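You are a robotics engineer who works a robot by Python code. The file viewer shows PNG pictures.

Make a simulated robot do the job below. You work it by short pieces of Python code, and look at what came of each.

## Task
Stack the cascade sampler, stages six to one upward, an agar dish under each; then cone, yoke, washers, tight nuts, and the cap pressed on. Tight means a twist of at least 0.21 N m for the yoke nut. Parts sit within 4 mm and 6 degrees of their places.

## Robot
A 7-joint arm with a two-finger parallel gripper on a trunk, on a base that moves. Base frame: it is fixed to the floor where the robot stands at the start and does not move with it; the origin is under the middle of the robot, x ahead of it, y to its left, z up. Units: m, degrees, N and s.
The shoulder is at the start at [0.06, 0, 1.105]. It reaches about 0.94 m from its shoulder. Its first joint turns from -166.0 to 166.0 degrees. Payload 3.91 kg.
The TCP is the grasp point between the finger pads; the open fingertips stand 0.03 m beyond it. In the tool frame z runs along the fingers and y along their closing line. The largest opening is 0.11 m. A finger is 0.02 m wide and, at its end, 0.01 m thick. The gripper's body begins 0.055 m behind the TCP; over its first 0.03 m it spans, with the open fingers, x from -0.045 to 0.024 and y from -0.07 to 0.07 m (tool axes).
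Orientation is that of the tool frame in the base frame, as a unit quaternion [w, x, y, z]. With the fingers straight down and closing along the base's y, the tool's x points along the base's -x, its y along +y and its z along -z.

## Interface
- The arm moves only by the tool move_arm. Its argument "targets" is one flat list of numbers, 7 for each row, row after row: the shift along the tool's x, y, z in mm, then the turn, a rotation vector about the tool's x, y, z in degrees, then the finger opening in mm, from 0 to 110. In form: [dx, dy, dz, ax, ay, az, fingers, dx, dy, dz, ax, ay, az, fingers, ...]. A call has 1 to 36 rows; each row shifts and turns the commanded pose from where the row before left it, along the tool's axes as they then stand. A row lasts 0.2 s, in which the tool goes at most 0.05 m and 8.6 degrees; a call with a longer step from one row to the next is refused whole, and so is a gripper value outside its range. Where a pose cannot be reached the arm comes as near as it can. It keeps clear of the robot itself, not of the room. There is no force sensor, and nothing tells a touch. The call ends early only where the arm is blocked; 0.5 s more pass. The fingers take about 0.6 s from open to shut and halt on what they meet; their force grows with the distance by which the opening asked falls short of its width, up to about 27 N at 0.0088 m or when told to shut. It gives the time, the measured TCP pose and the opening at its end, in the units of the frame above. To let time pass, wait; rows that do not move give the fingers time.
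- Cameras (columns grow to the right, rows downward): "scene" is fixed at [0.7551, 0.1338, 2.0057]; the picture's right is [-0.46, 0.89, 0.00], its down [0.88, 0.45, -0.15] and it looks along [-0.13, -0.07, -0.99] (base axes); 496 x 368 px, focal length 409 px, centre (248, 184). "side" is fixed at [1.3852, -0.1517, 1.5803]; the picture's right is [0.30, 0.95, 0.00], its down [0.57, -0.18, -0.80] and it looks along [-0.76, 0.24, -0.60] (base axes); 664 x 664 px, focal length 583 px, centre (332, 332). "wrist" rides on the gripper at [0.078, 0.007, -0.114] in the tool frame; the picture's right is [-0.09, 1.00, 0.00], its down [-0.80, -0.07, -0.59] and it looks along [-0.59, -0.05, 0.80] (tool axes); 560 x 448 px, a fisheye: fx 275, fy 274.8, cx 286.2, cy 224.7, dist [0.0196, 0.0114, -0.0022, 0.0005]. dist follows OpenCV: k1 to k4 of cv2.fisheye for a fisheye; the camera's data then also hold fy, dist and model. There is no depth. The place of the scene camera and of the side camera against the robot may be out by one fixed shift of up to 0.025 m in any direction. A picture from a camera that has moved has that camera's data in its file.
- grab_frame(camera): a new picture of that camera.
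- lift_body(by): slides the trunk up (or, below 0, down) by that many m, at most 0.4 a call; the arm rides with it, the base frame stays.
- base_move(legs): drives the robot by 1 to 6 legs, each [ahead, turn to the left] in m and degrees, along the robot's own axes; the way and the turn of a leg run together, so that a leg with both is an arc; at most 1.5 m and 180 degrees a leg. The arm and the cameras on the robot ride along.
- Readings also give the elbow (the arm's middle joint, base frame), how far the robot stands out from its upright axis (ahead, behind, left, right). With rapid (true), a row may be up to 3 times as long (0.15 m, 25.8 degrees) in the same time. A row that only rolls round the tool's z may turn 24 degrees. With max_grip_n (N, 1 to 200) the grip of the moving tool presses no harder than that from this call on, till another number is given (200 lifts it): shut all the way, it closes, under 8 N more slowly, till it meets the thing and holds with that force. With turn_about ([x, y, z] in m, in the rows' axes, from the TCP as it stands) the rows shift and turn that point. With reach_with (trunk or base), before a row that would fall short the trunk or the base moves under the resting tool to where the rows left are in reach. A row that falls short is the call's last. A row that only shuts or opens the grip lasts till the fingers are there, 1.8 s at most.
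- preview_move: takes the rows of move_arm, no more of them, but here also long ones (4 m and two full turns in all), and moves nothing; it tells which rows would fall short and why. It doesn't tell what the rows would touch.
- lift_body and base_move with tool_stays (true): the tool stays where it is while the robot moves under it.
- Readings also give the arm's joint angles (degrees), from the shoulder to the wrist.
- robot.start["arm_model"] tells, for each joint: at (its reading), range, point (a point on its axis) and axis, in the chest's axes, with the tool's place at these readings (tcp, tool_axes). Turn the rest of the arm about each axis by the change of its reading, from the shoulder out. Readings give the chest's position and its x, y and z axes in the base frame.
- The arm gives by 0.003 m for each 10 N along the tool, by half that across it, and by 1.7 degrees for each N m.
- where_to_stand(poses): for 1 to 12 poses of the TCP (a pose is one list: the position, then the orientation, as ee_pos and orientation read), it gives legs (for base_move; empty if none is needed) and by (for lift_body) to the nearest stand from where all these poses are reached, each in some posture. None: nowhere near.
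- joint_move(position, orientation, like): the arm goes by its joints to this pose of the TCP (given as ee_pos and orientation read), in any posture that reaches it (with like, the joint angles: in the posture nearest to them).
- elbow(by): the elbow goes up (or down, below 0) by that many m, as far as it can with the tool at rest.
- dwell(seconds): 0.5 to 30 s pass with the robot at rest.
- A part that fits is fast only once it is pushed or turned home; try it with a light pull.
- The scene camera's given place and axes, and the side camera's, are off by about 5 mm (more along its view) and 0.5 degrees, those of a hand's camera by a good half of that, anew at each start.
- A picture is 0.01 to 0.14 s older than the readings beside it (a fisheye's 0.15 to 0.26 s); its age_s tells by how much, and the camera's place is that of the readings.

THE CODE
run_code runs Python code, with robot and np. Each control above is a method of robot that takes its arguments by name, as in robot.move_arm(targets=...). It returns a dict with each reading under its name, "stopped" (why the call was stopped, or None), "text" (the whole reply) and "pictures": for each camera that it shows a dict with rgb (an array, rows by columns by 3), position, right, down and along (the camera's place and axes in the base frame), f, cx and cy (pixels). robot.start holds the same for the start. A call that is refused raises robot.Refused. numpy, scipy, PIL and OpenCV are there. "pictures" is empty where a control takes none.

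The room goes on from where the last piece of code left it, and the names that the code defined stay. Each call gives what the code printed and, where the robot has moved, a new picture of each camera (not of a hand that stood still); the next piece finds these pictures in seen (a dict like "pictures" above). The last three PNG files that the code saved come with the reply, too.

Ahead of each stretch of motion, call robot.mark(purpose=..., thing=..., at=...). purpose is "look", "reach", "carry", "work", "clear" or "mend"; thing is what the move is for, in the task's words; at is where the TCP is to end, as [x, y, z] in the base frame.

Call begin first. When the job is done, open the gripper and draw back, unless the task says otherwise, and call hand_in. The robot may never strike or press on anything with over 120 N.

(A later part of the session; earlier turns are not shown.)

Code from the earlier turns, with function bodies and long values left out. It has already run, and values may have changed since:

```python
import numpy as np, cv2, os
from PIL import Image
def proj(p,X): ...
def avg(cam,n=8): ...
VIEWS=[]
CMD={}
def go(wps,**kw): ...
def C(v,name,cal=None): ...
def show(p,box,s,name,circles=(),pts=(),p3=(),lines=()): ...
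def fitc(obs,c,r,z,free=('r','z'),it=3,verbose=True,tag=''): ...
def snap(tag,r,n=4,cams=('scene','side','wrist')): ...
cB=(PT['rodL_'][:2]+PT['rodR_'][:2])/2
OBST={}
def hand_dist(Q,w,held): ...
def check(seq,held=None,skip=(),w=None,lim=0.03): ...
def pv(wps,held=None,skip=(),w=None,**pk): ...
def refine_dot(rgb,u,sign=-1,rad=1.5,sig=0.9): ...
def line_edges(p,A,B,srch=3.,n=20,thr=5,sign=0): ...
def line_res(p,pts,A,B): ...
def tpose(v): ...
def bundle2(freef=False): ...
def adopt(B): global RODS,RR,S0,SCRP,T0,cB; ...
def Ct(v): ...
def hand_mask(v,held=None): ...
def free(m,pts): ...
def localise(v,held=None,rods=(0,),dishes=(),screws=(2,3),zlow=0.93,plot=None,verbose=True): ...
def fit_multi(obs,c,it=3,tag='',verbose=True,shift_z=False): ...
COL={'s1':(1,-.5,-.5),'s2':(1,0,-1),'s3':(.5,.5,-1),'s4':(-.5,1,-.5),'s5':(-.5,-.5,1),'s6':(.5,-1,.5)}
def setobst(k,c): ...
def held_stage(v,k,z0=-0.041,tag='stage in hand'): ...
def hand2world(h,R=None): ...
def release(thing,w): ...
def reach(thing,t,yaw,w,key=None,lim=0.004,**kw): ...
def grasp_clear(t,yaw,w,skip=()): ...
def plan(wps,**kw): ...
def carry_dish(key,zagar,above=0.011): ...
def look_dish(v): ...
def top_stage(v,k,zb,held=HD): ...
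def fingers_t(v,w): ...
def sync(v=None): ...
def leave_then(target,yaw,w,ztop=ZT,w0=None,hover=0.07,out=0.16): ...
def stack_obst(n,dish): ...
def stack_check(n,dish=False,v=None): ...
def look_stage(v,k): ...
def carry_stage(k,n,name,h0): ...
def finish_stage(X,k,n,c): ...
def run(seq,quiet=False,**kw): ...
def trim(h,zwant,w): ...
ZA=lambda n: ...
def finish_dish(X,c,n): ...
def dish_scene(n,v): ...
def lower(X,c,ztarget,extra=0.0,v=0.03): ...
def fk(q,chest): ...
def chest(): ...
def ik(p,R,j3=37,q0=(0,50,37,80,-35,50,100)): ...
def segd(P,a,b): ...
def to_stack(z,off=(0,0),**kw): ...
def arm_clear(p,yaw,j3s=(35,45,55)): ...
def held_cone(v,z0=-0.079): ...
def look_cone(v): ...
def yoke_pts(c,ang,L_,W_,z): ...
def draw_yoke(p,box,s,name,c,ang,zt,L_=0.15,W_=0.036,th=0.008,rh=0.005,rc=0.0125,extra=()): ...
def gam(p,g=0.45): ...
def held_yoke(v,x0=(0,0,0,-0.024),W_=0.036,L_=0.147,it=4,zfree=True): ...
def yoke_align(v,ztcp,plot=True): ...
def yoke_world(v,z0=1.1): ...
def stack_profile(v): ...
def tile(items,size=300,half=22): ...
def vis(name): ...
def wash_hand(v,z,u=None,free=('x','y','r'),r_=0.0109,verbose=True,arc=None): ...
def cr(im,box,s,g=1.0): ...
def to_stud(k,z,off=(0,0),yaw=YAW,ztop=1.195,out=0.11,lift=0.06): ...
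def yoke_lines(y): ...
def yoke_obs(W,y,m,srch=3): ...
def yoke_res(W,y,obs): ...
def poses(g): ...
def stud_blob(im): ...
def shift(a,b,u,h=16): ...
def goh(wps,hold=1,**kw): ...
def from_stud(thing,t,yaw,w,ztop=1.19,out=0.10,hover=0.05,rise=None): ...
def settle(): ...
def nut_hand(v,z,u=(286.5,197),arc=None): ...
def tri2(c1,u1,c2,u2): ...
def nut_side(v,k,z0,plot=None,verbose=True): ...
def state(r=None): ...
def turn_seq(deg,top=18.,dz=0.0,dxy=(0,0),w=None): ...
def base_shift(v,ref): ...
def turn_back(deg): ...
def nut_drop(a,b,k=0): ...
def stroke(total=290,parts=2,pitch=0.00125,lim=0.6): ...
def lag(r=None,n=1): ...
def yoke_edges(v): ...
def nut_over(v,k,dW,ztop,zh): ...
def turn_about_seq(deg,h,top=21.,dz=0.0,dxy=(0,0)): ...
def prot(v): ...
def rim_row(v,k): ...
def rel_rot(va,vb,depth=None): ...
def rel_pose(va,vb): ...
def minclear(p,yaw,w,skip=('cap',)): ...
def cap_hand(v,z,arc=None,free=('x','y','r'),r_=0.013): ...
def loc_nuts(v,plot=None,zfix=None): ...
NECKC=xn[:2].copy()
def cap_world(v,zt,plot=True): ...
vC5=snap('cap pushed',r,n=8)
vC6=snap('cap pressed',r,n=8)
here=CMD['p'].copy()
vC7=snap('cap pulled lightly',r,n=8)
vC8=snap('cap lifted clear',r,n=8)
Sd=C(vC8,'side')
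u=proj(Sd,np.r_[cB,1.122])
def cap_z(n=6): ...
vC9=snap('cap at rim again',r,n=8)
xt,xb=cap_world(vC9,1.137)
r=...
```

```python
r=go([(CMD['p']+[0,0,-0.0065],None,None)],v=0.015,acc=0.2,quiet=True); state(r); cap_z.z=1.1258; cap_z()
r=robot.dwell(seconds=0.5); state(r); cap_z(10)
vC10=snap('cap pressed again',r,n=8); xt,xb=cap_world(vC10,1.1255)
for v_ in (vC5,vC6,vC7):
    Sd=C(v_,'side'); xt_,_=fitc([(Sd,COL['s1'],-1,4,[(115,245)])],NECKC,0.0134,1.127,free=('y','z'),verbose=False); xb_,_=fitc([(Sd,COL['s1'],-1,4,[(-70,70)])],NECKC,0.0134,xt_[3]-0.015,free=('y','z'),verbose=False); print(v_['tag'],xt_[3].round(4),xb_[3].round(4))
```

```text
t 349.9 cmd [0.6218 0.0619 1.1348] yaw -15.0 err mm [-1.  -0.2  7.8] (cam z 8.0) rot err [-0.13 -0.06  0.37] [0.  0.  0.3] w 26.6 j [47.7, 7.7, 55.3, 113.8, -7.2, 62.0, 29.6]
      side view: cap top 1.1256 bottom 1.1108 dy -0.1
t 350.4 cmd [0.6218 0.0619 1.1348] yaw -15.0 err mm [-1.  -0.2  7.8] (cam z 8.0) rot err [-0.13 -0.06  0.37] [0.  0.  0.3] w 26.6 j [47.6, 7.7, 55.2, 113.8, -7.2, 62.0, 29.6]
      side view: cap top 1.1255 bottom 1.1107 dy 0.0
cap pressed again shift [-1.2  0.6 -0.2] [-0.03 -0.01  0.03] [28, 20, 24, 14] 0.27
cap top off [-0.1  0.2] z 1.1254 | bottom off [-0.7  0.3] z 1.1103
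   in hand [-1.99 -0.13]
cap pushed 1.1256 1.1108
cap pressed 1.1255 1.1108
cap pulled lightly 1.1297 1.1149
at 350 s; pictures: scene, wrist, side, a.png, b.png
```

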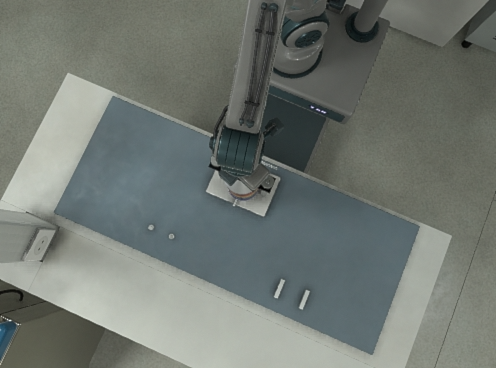

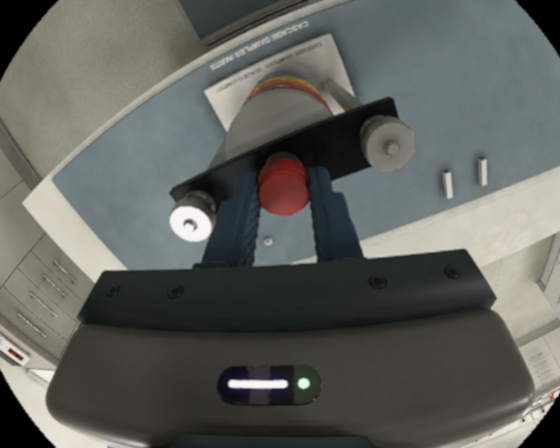

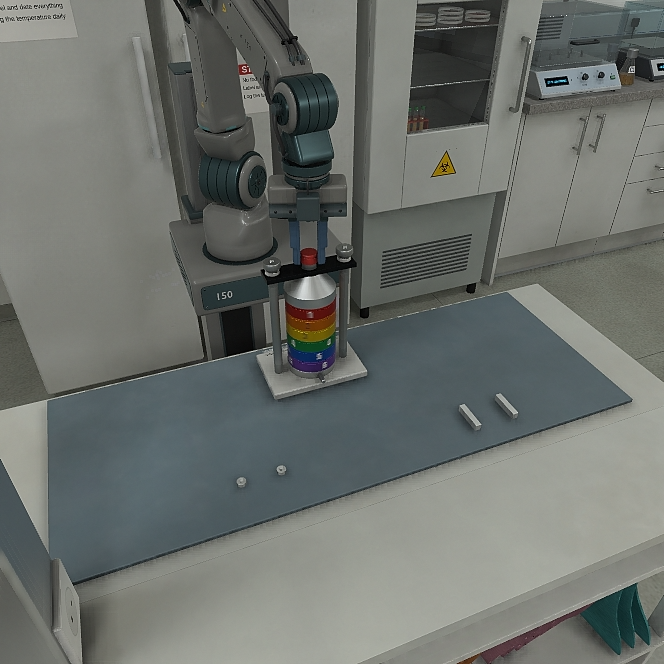

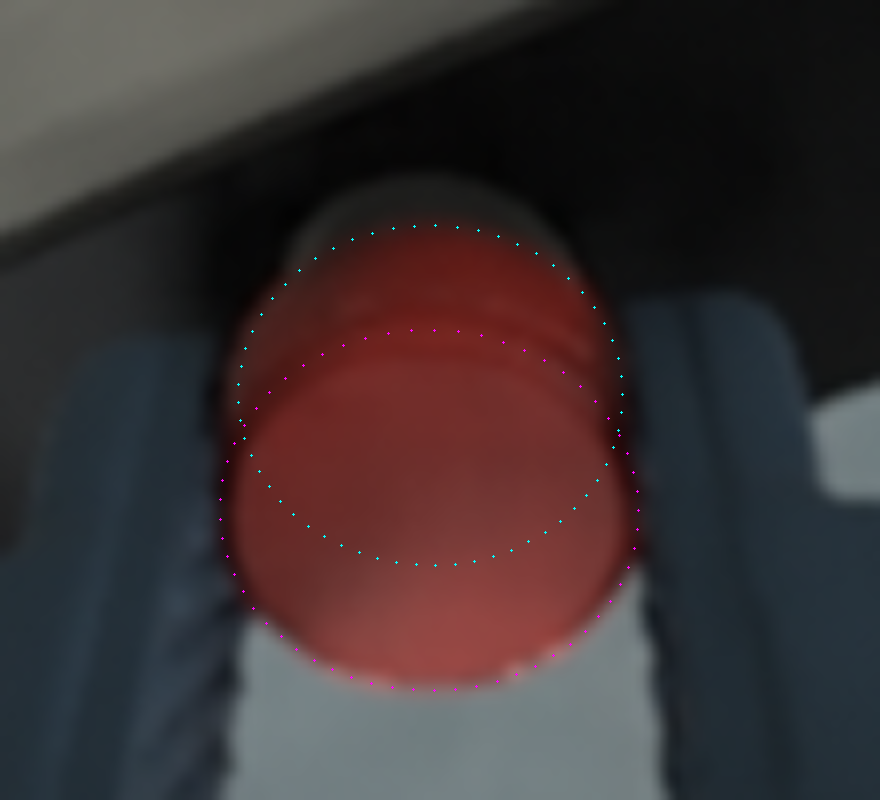

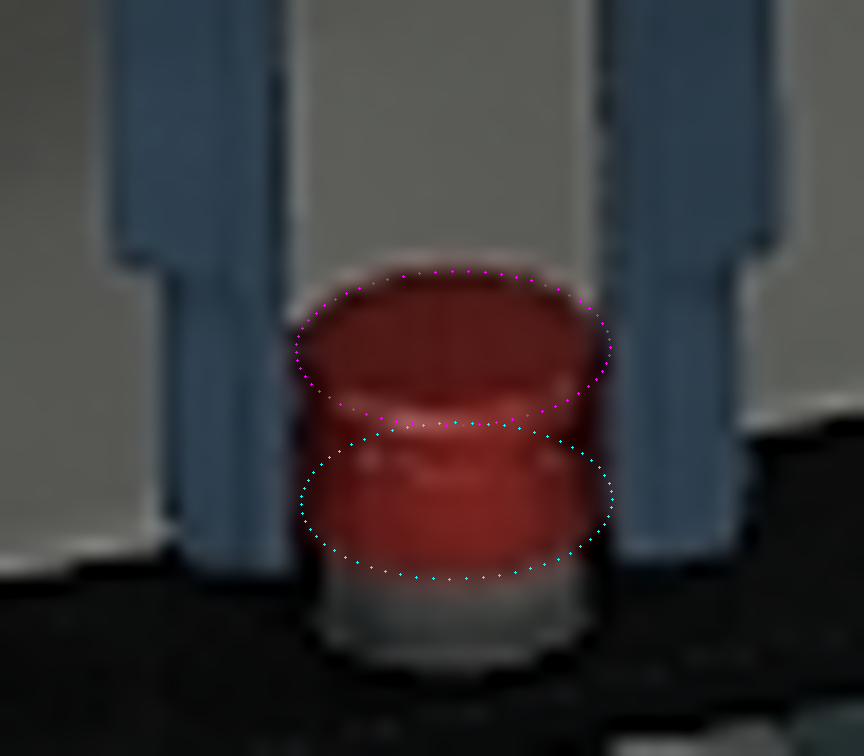

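```python
r=go([(np.r_[CMD['p'][:2],1.1416],None,None)],v=0.025,acc=0.2,quiet=True); state(r); cap_z(10)
here=CMD['p'].copy()
r=run([(here,CMD['R'],0.0)]*4,quiet=True,max_grip_n=1); state(r); cap_z(10)
r=run(plan([(here+[0,0,0.005],None,None)],v=0.012,acc=0.2),quiet=True); e,a=state(r); cap_z(10)
r=robot.dwell(seconds=0.5); state(r); cap_z(10)
vC11=snap('cap pulled lightly 2',r,n=8); xt,xb=cap_world(vC11,cap_z.z)
```

```text
t 351.1 cmd [0.6218 0.0619 1.1416] yaw -15.0 err mm [-1.  -0.3  1. ] (cam z 1.3) rot err [-0.09  0.05  0.35] [0.01 0.11 0.3 ] w 26.6 j [47.8, 7.5, 55.2, 113.8, -6.9, 62.1, 29.3]
      side view: cap top 1.1255 bottom 1.1107 dy -0.2
t 352.0 cmd [0.6218 0.0619 1.1416] yaw -15.0 err mm [-1.  -0.3  1. ] (cam z 1.3) rot err [-0.08  0.04  0.35] [0.01 0.11 0.3 ] w 27.2 j [47.7, 7.4, 55.1, 113.9, -6.8, 62.1, 29.3]
      side view: cap top 1.1255 bottom 1.1107 dy -0.1
t 353.1 cmd [0.6218 0.0619 1.1466] yaw -15.0 err mm [-1.8 -0.3 -0.2] (cam z -0.8) rot err [0.01 0.08 0.29] [0.01 0.11 0.3 ] w 27.4 j [47.8, 7.1, 55.1, 113.5, -6.5, 62.7, 29.0]
      side view: cap top 1.1255 bottom 1.1108 dy -0.2
t 353.6 cmd [0.6218 0.0619 1.1466] yaw -15.0 err mm [-1.8 -0.2 -0.1] (cam z -0.7) rot err [0.   0.08 0.31] [0.01 0.11 0.3 ] w 27.3 j [47.8, 7.1, 55.1, 113.5, -6.6, 62.7, 29.0]
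      side view: cap top 1.1255 bottom 1.1108 dy -0.1
cap pulled lightly 2 shift [0.2 1.  0.7] [-0.03 -0.01  0.14] [18, 20, 24, 14] 0.28
cap top off [-0.1  0. ] z 1.1255 | bottom off [-0.7  0.4] z 1.1103
Traceback (most recent call last):
  File "code148", line 7, in <module>
    vC11=snap('cap pulled lightly 2',r,n=8); xt,xb=cap_world(vC11,cap_z.z)
                                                   ~~~~~~~~~^^^^^^^^^^^^^^
  File "code141", line 8, in cap_world
    xh,_=fitc([(Ch(v),COL['s1'],-1,4,[(125,235)])],[0.0,0],0.0134,-0.0165,free=('x','y'),verbose=False); print('   in hand',(xh[:2]*1000).round(2))
         ~~~~^^^^^^^^^^^^^^^^^^^^^^^^^^^^^^^^^^^^^^^^^^^^^^^^^^^^^^^^^^^^^^^^^^^^^^^^^^^^^^^^^^^^^^^^^^
  File "code17", line 18, in fitc
    s_=least_squares(f,x[idx],loss='cauchy',f_scale=.3,x_scale=1e-3); x[idx]=s_.x
  File "code17", line 17, in f
    xx=x.copy(); xx[idx]=y; return np.concatenate([cres(p,pts,s,xx[:2]+off,xx[2],xx[3]) for p,pts,s,off in E])
                                   ~~~~~~~~~~~~~~^^^^^^^^^^^^^^^^^^^^^^^^^^^^^^^^^^^^^^^^^^^^^^^^^^^^^^^^^^^^^
ValueError: need at least one array to concatenate
at 354 s; pictures: scene, wrist, side
```

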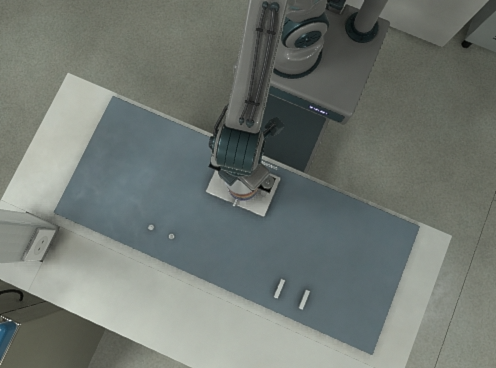

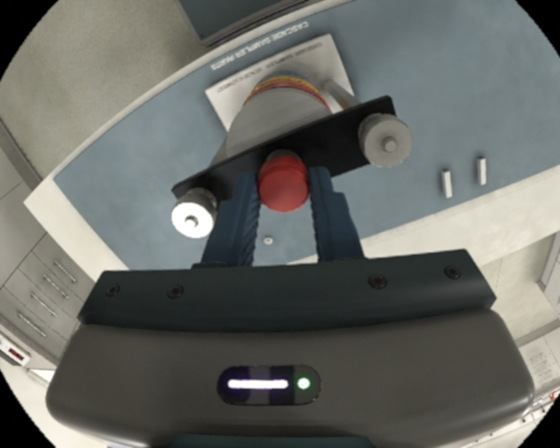

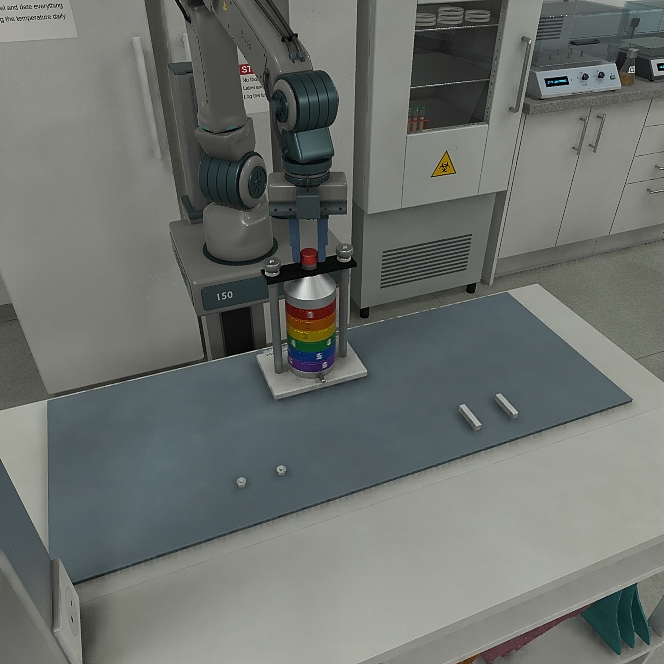

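```python
OBST['capon']=[(*NECKC,0.0137,1.11,1.126)]
t=np.array([0.555,0.06,1.255])
robot.mark(purpose='clear',thing='cap',at=list(map(float,t)))
r=run([(CMD['p'].copy(),CMD['R'].copy(),42.0)],quiet=True); state(r)
if r['width']<0.036:
    r=run([(CMD['p'].copy(),CMD['R'].copy(),42.0)]*2,quiet=True,max_grip_n=200); state(r)
assert r['width']>0.036
here=CMD['p'].copy()
seq=plan([([*here[:2],1.2],None,None),(t,None,60)],v=0.18,acc=0.4); check(seq)
r=run(seq,quiet=True,max_grip_n=200); r=settle()
vF=snap('finished',r,n=12); cap_z(12)
Sd=C(vF,'side'); u=proj(Sd,np.r_[cB,1.02]); show(Sd,(u[0]-70,u[1]-80,u[0]+70,u[1]+95),7,'a.png')
Image.fromarray(cr(vF['wrist']['rgb'],(170,90,420,280),5,0.85)).save('b.png')
Image.fromarray(np.hstack([cv2.resize(i,None,fx=1.4,fy=1.4,interpolation=cv2.INTER_CUBIC) for i in (VIEWS[0]['scene']['rgb'],vF['scene']['rgb'])])).save('c.png')
try: stack_profile(vF)
except Exception as e: print(e)
print(yoke_edges(vF))
```

```text
t 354.2 cmd [0.6218 0.0619 1.1466] yaw -15.0 err mm [-0.4  0.9  0.8] (cam z 0.8) rot err [0.04 0.12 0.4 ] [0.01 0.11 0.3 ] w 42.3 j [47.8, 7.1, 55.1, 113.3, -6.5, 62.8, 29.0]
clearances mm: [(('capon', 'fing'), np.float64(6.1), [0.622, 0.062, 1.151]), (('stack', 'fing'), np.float64(8.7), [0.622, 0.062, 1.151]), (('nutL', 'fing'), np.float64(14.3), [0.622, 0.062, 1.151]), (('nutR', 'fing'), np.float64(14.4), [0.622, 0.062, 1.151]), (('yoke', 'fing'), np.float64(21.5), [0.622, 0.062, 1.151]), (('washR', 'fing'), np.float64(23.0), [0.622, 0.062, 1.151]), (('rods', 'fing'), np.float64(23.7), [0.622, 0.062, 1.151])]
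t 356.3 cmd [0.555 0.06  1.255] [-15.   0.   0.] | cam-derived [0.5553 0.0591 1.2574] [-14.59   0.11  -0.06] | read [0.5547, 0.0604, 1.2561] w 0.0604 j [50.7, -14.4, 45.0, 109.5, 10.2, 80.9, 10.6] chest z 1.1038
      side view: cap top 1.1258 bottom 1.1106 dy -0.1
[('s6', [-1.0, 1.2]), ('s5', [-1.1, 1.4]), ('s4', [-0.6, 1.0]), ('s3', [0.1, 1.0]), ('s2', [0.6, 1.0]), ('s1', [1.3, 0.7]), ('cone foot', [1.5, -0.2]), ('cone skirt', [1.9, 0.0])]
[('bR', 1099.38), ('bL', 1099.44), ('fR', 1092.72), ('fM', 1092.57), ('fL', 1092.69)]
at 356 s; pictures: scene, wrist, side, a.png, b.png, c.png
```

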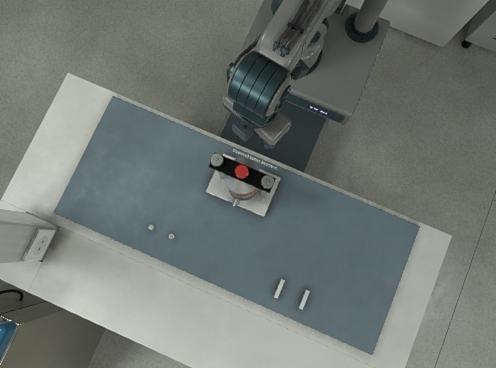

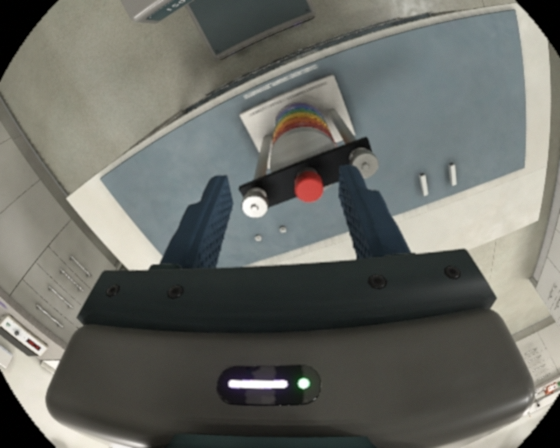

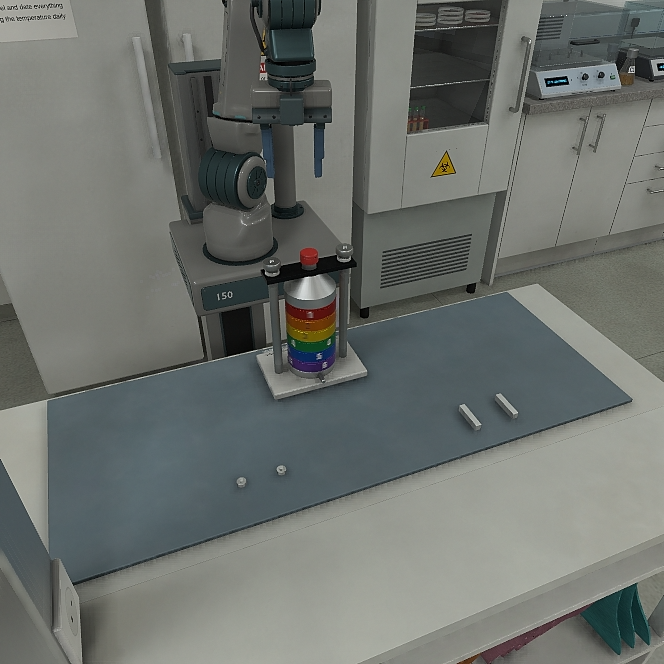

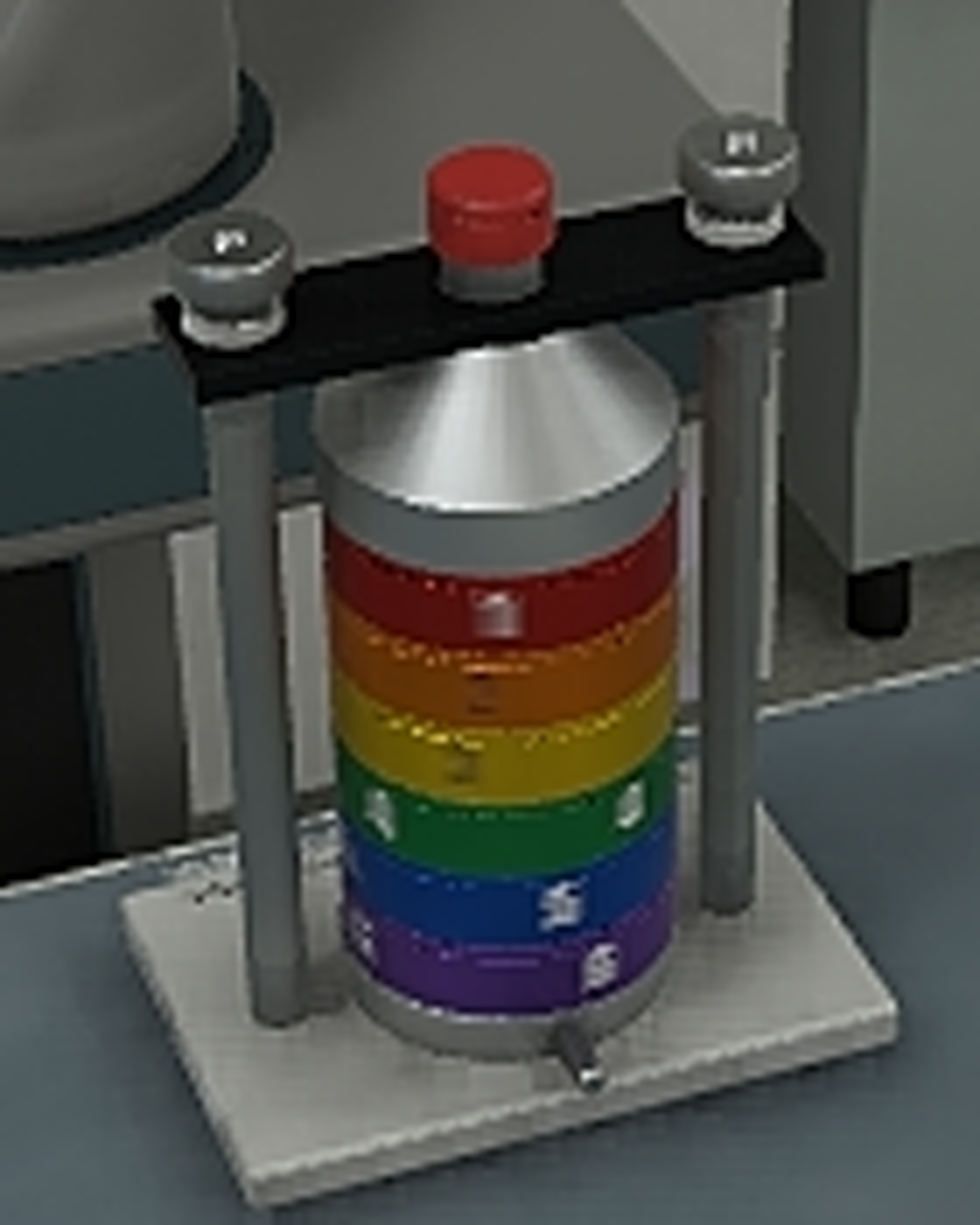

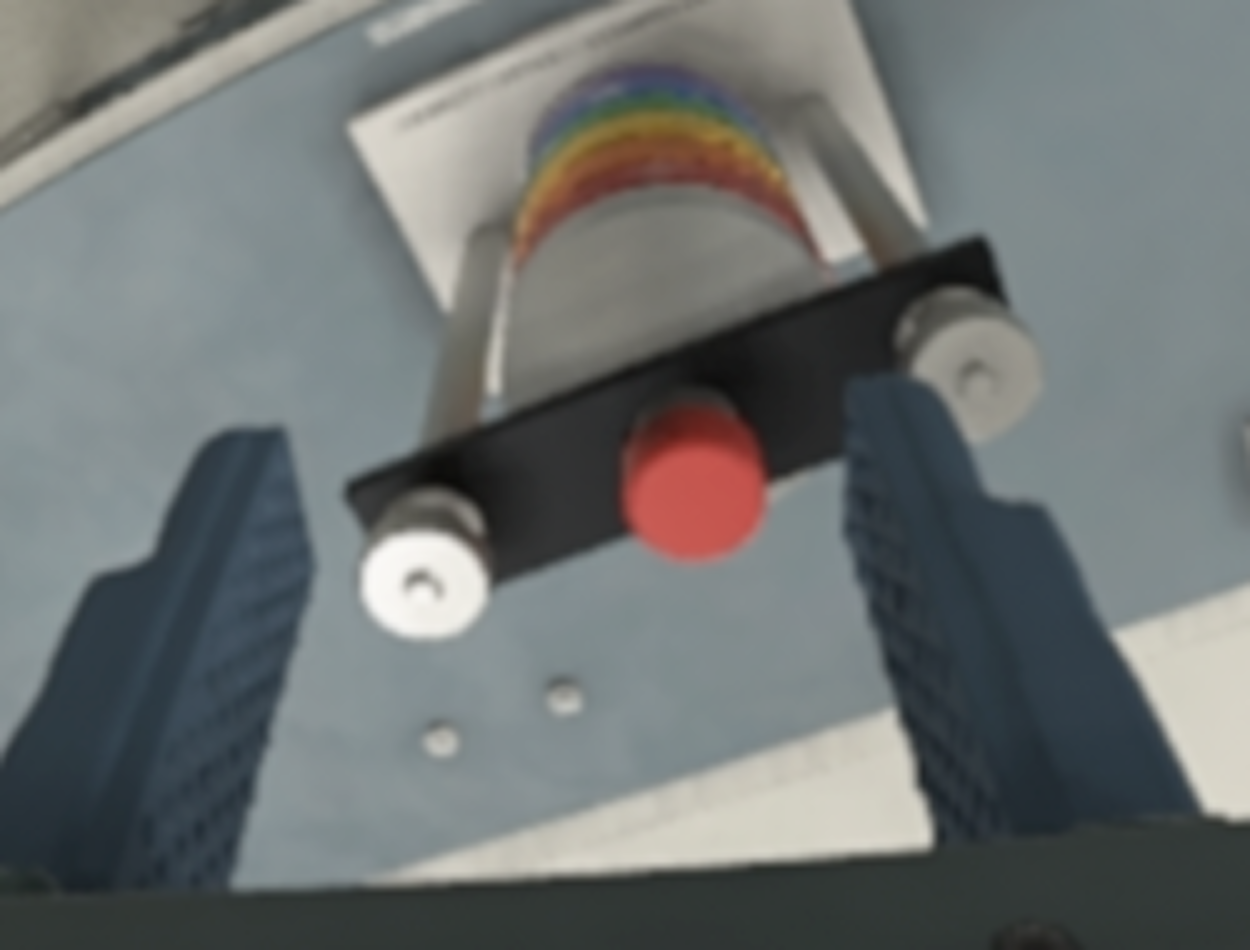

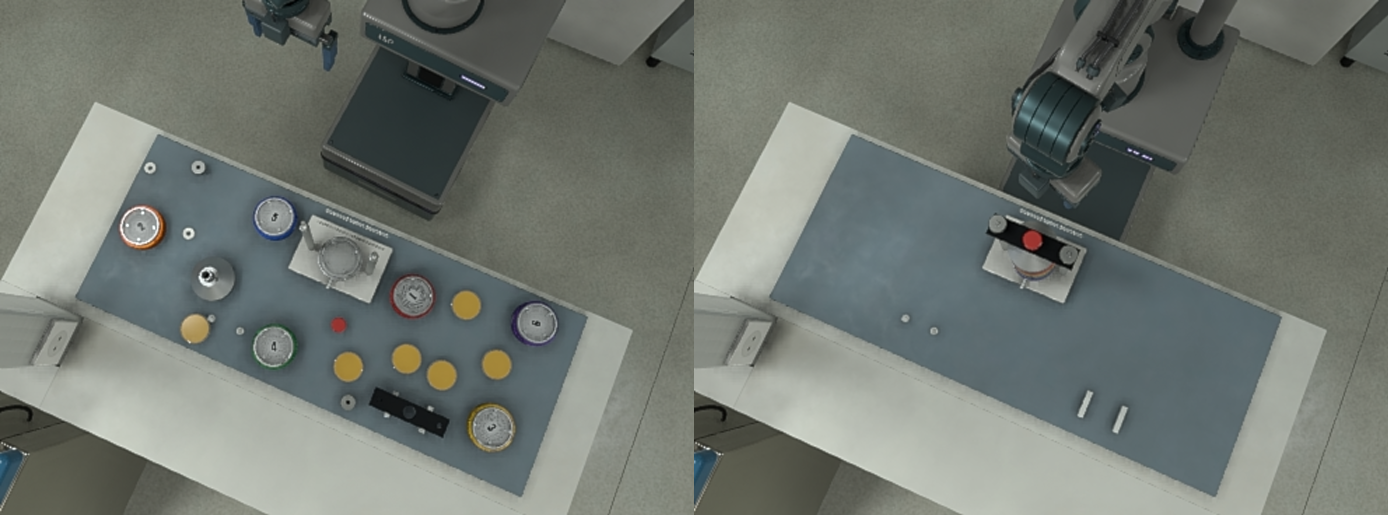

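Request:
hand_in()

```text
Handed in.
```

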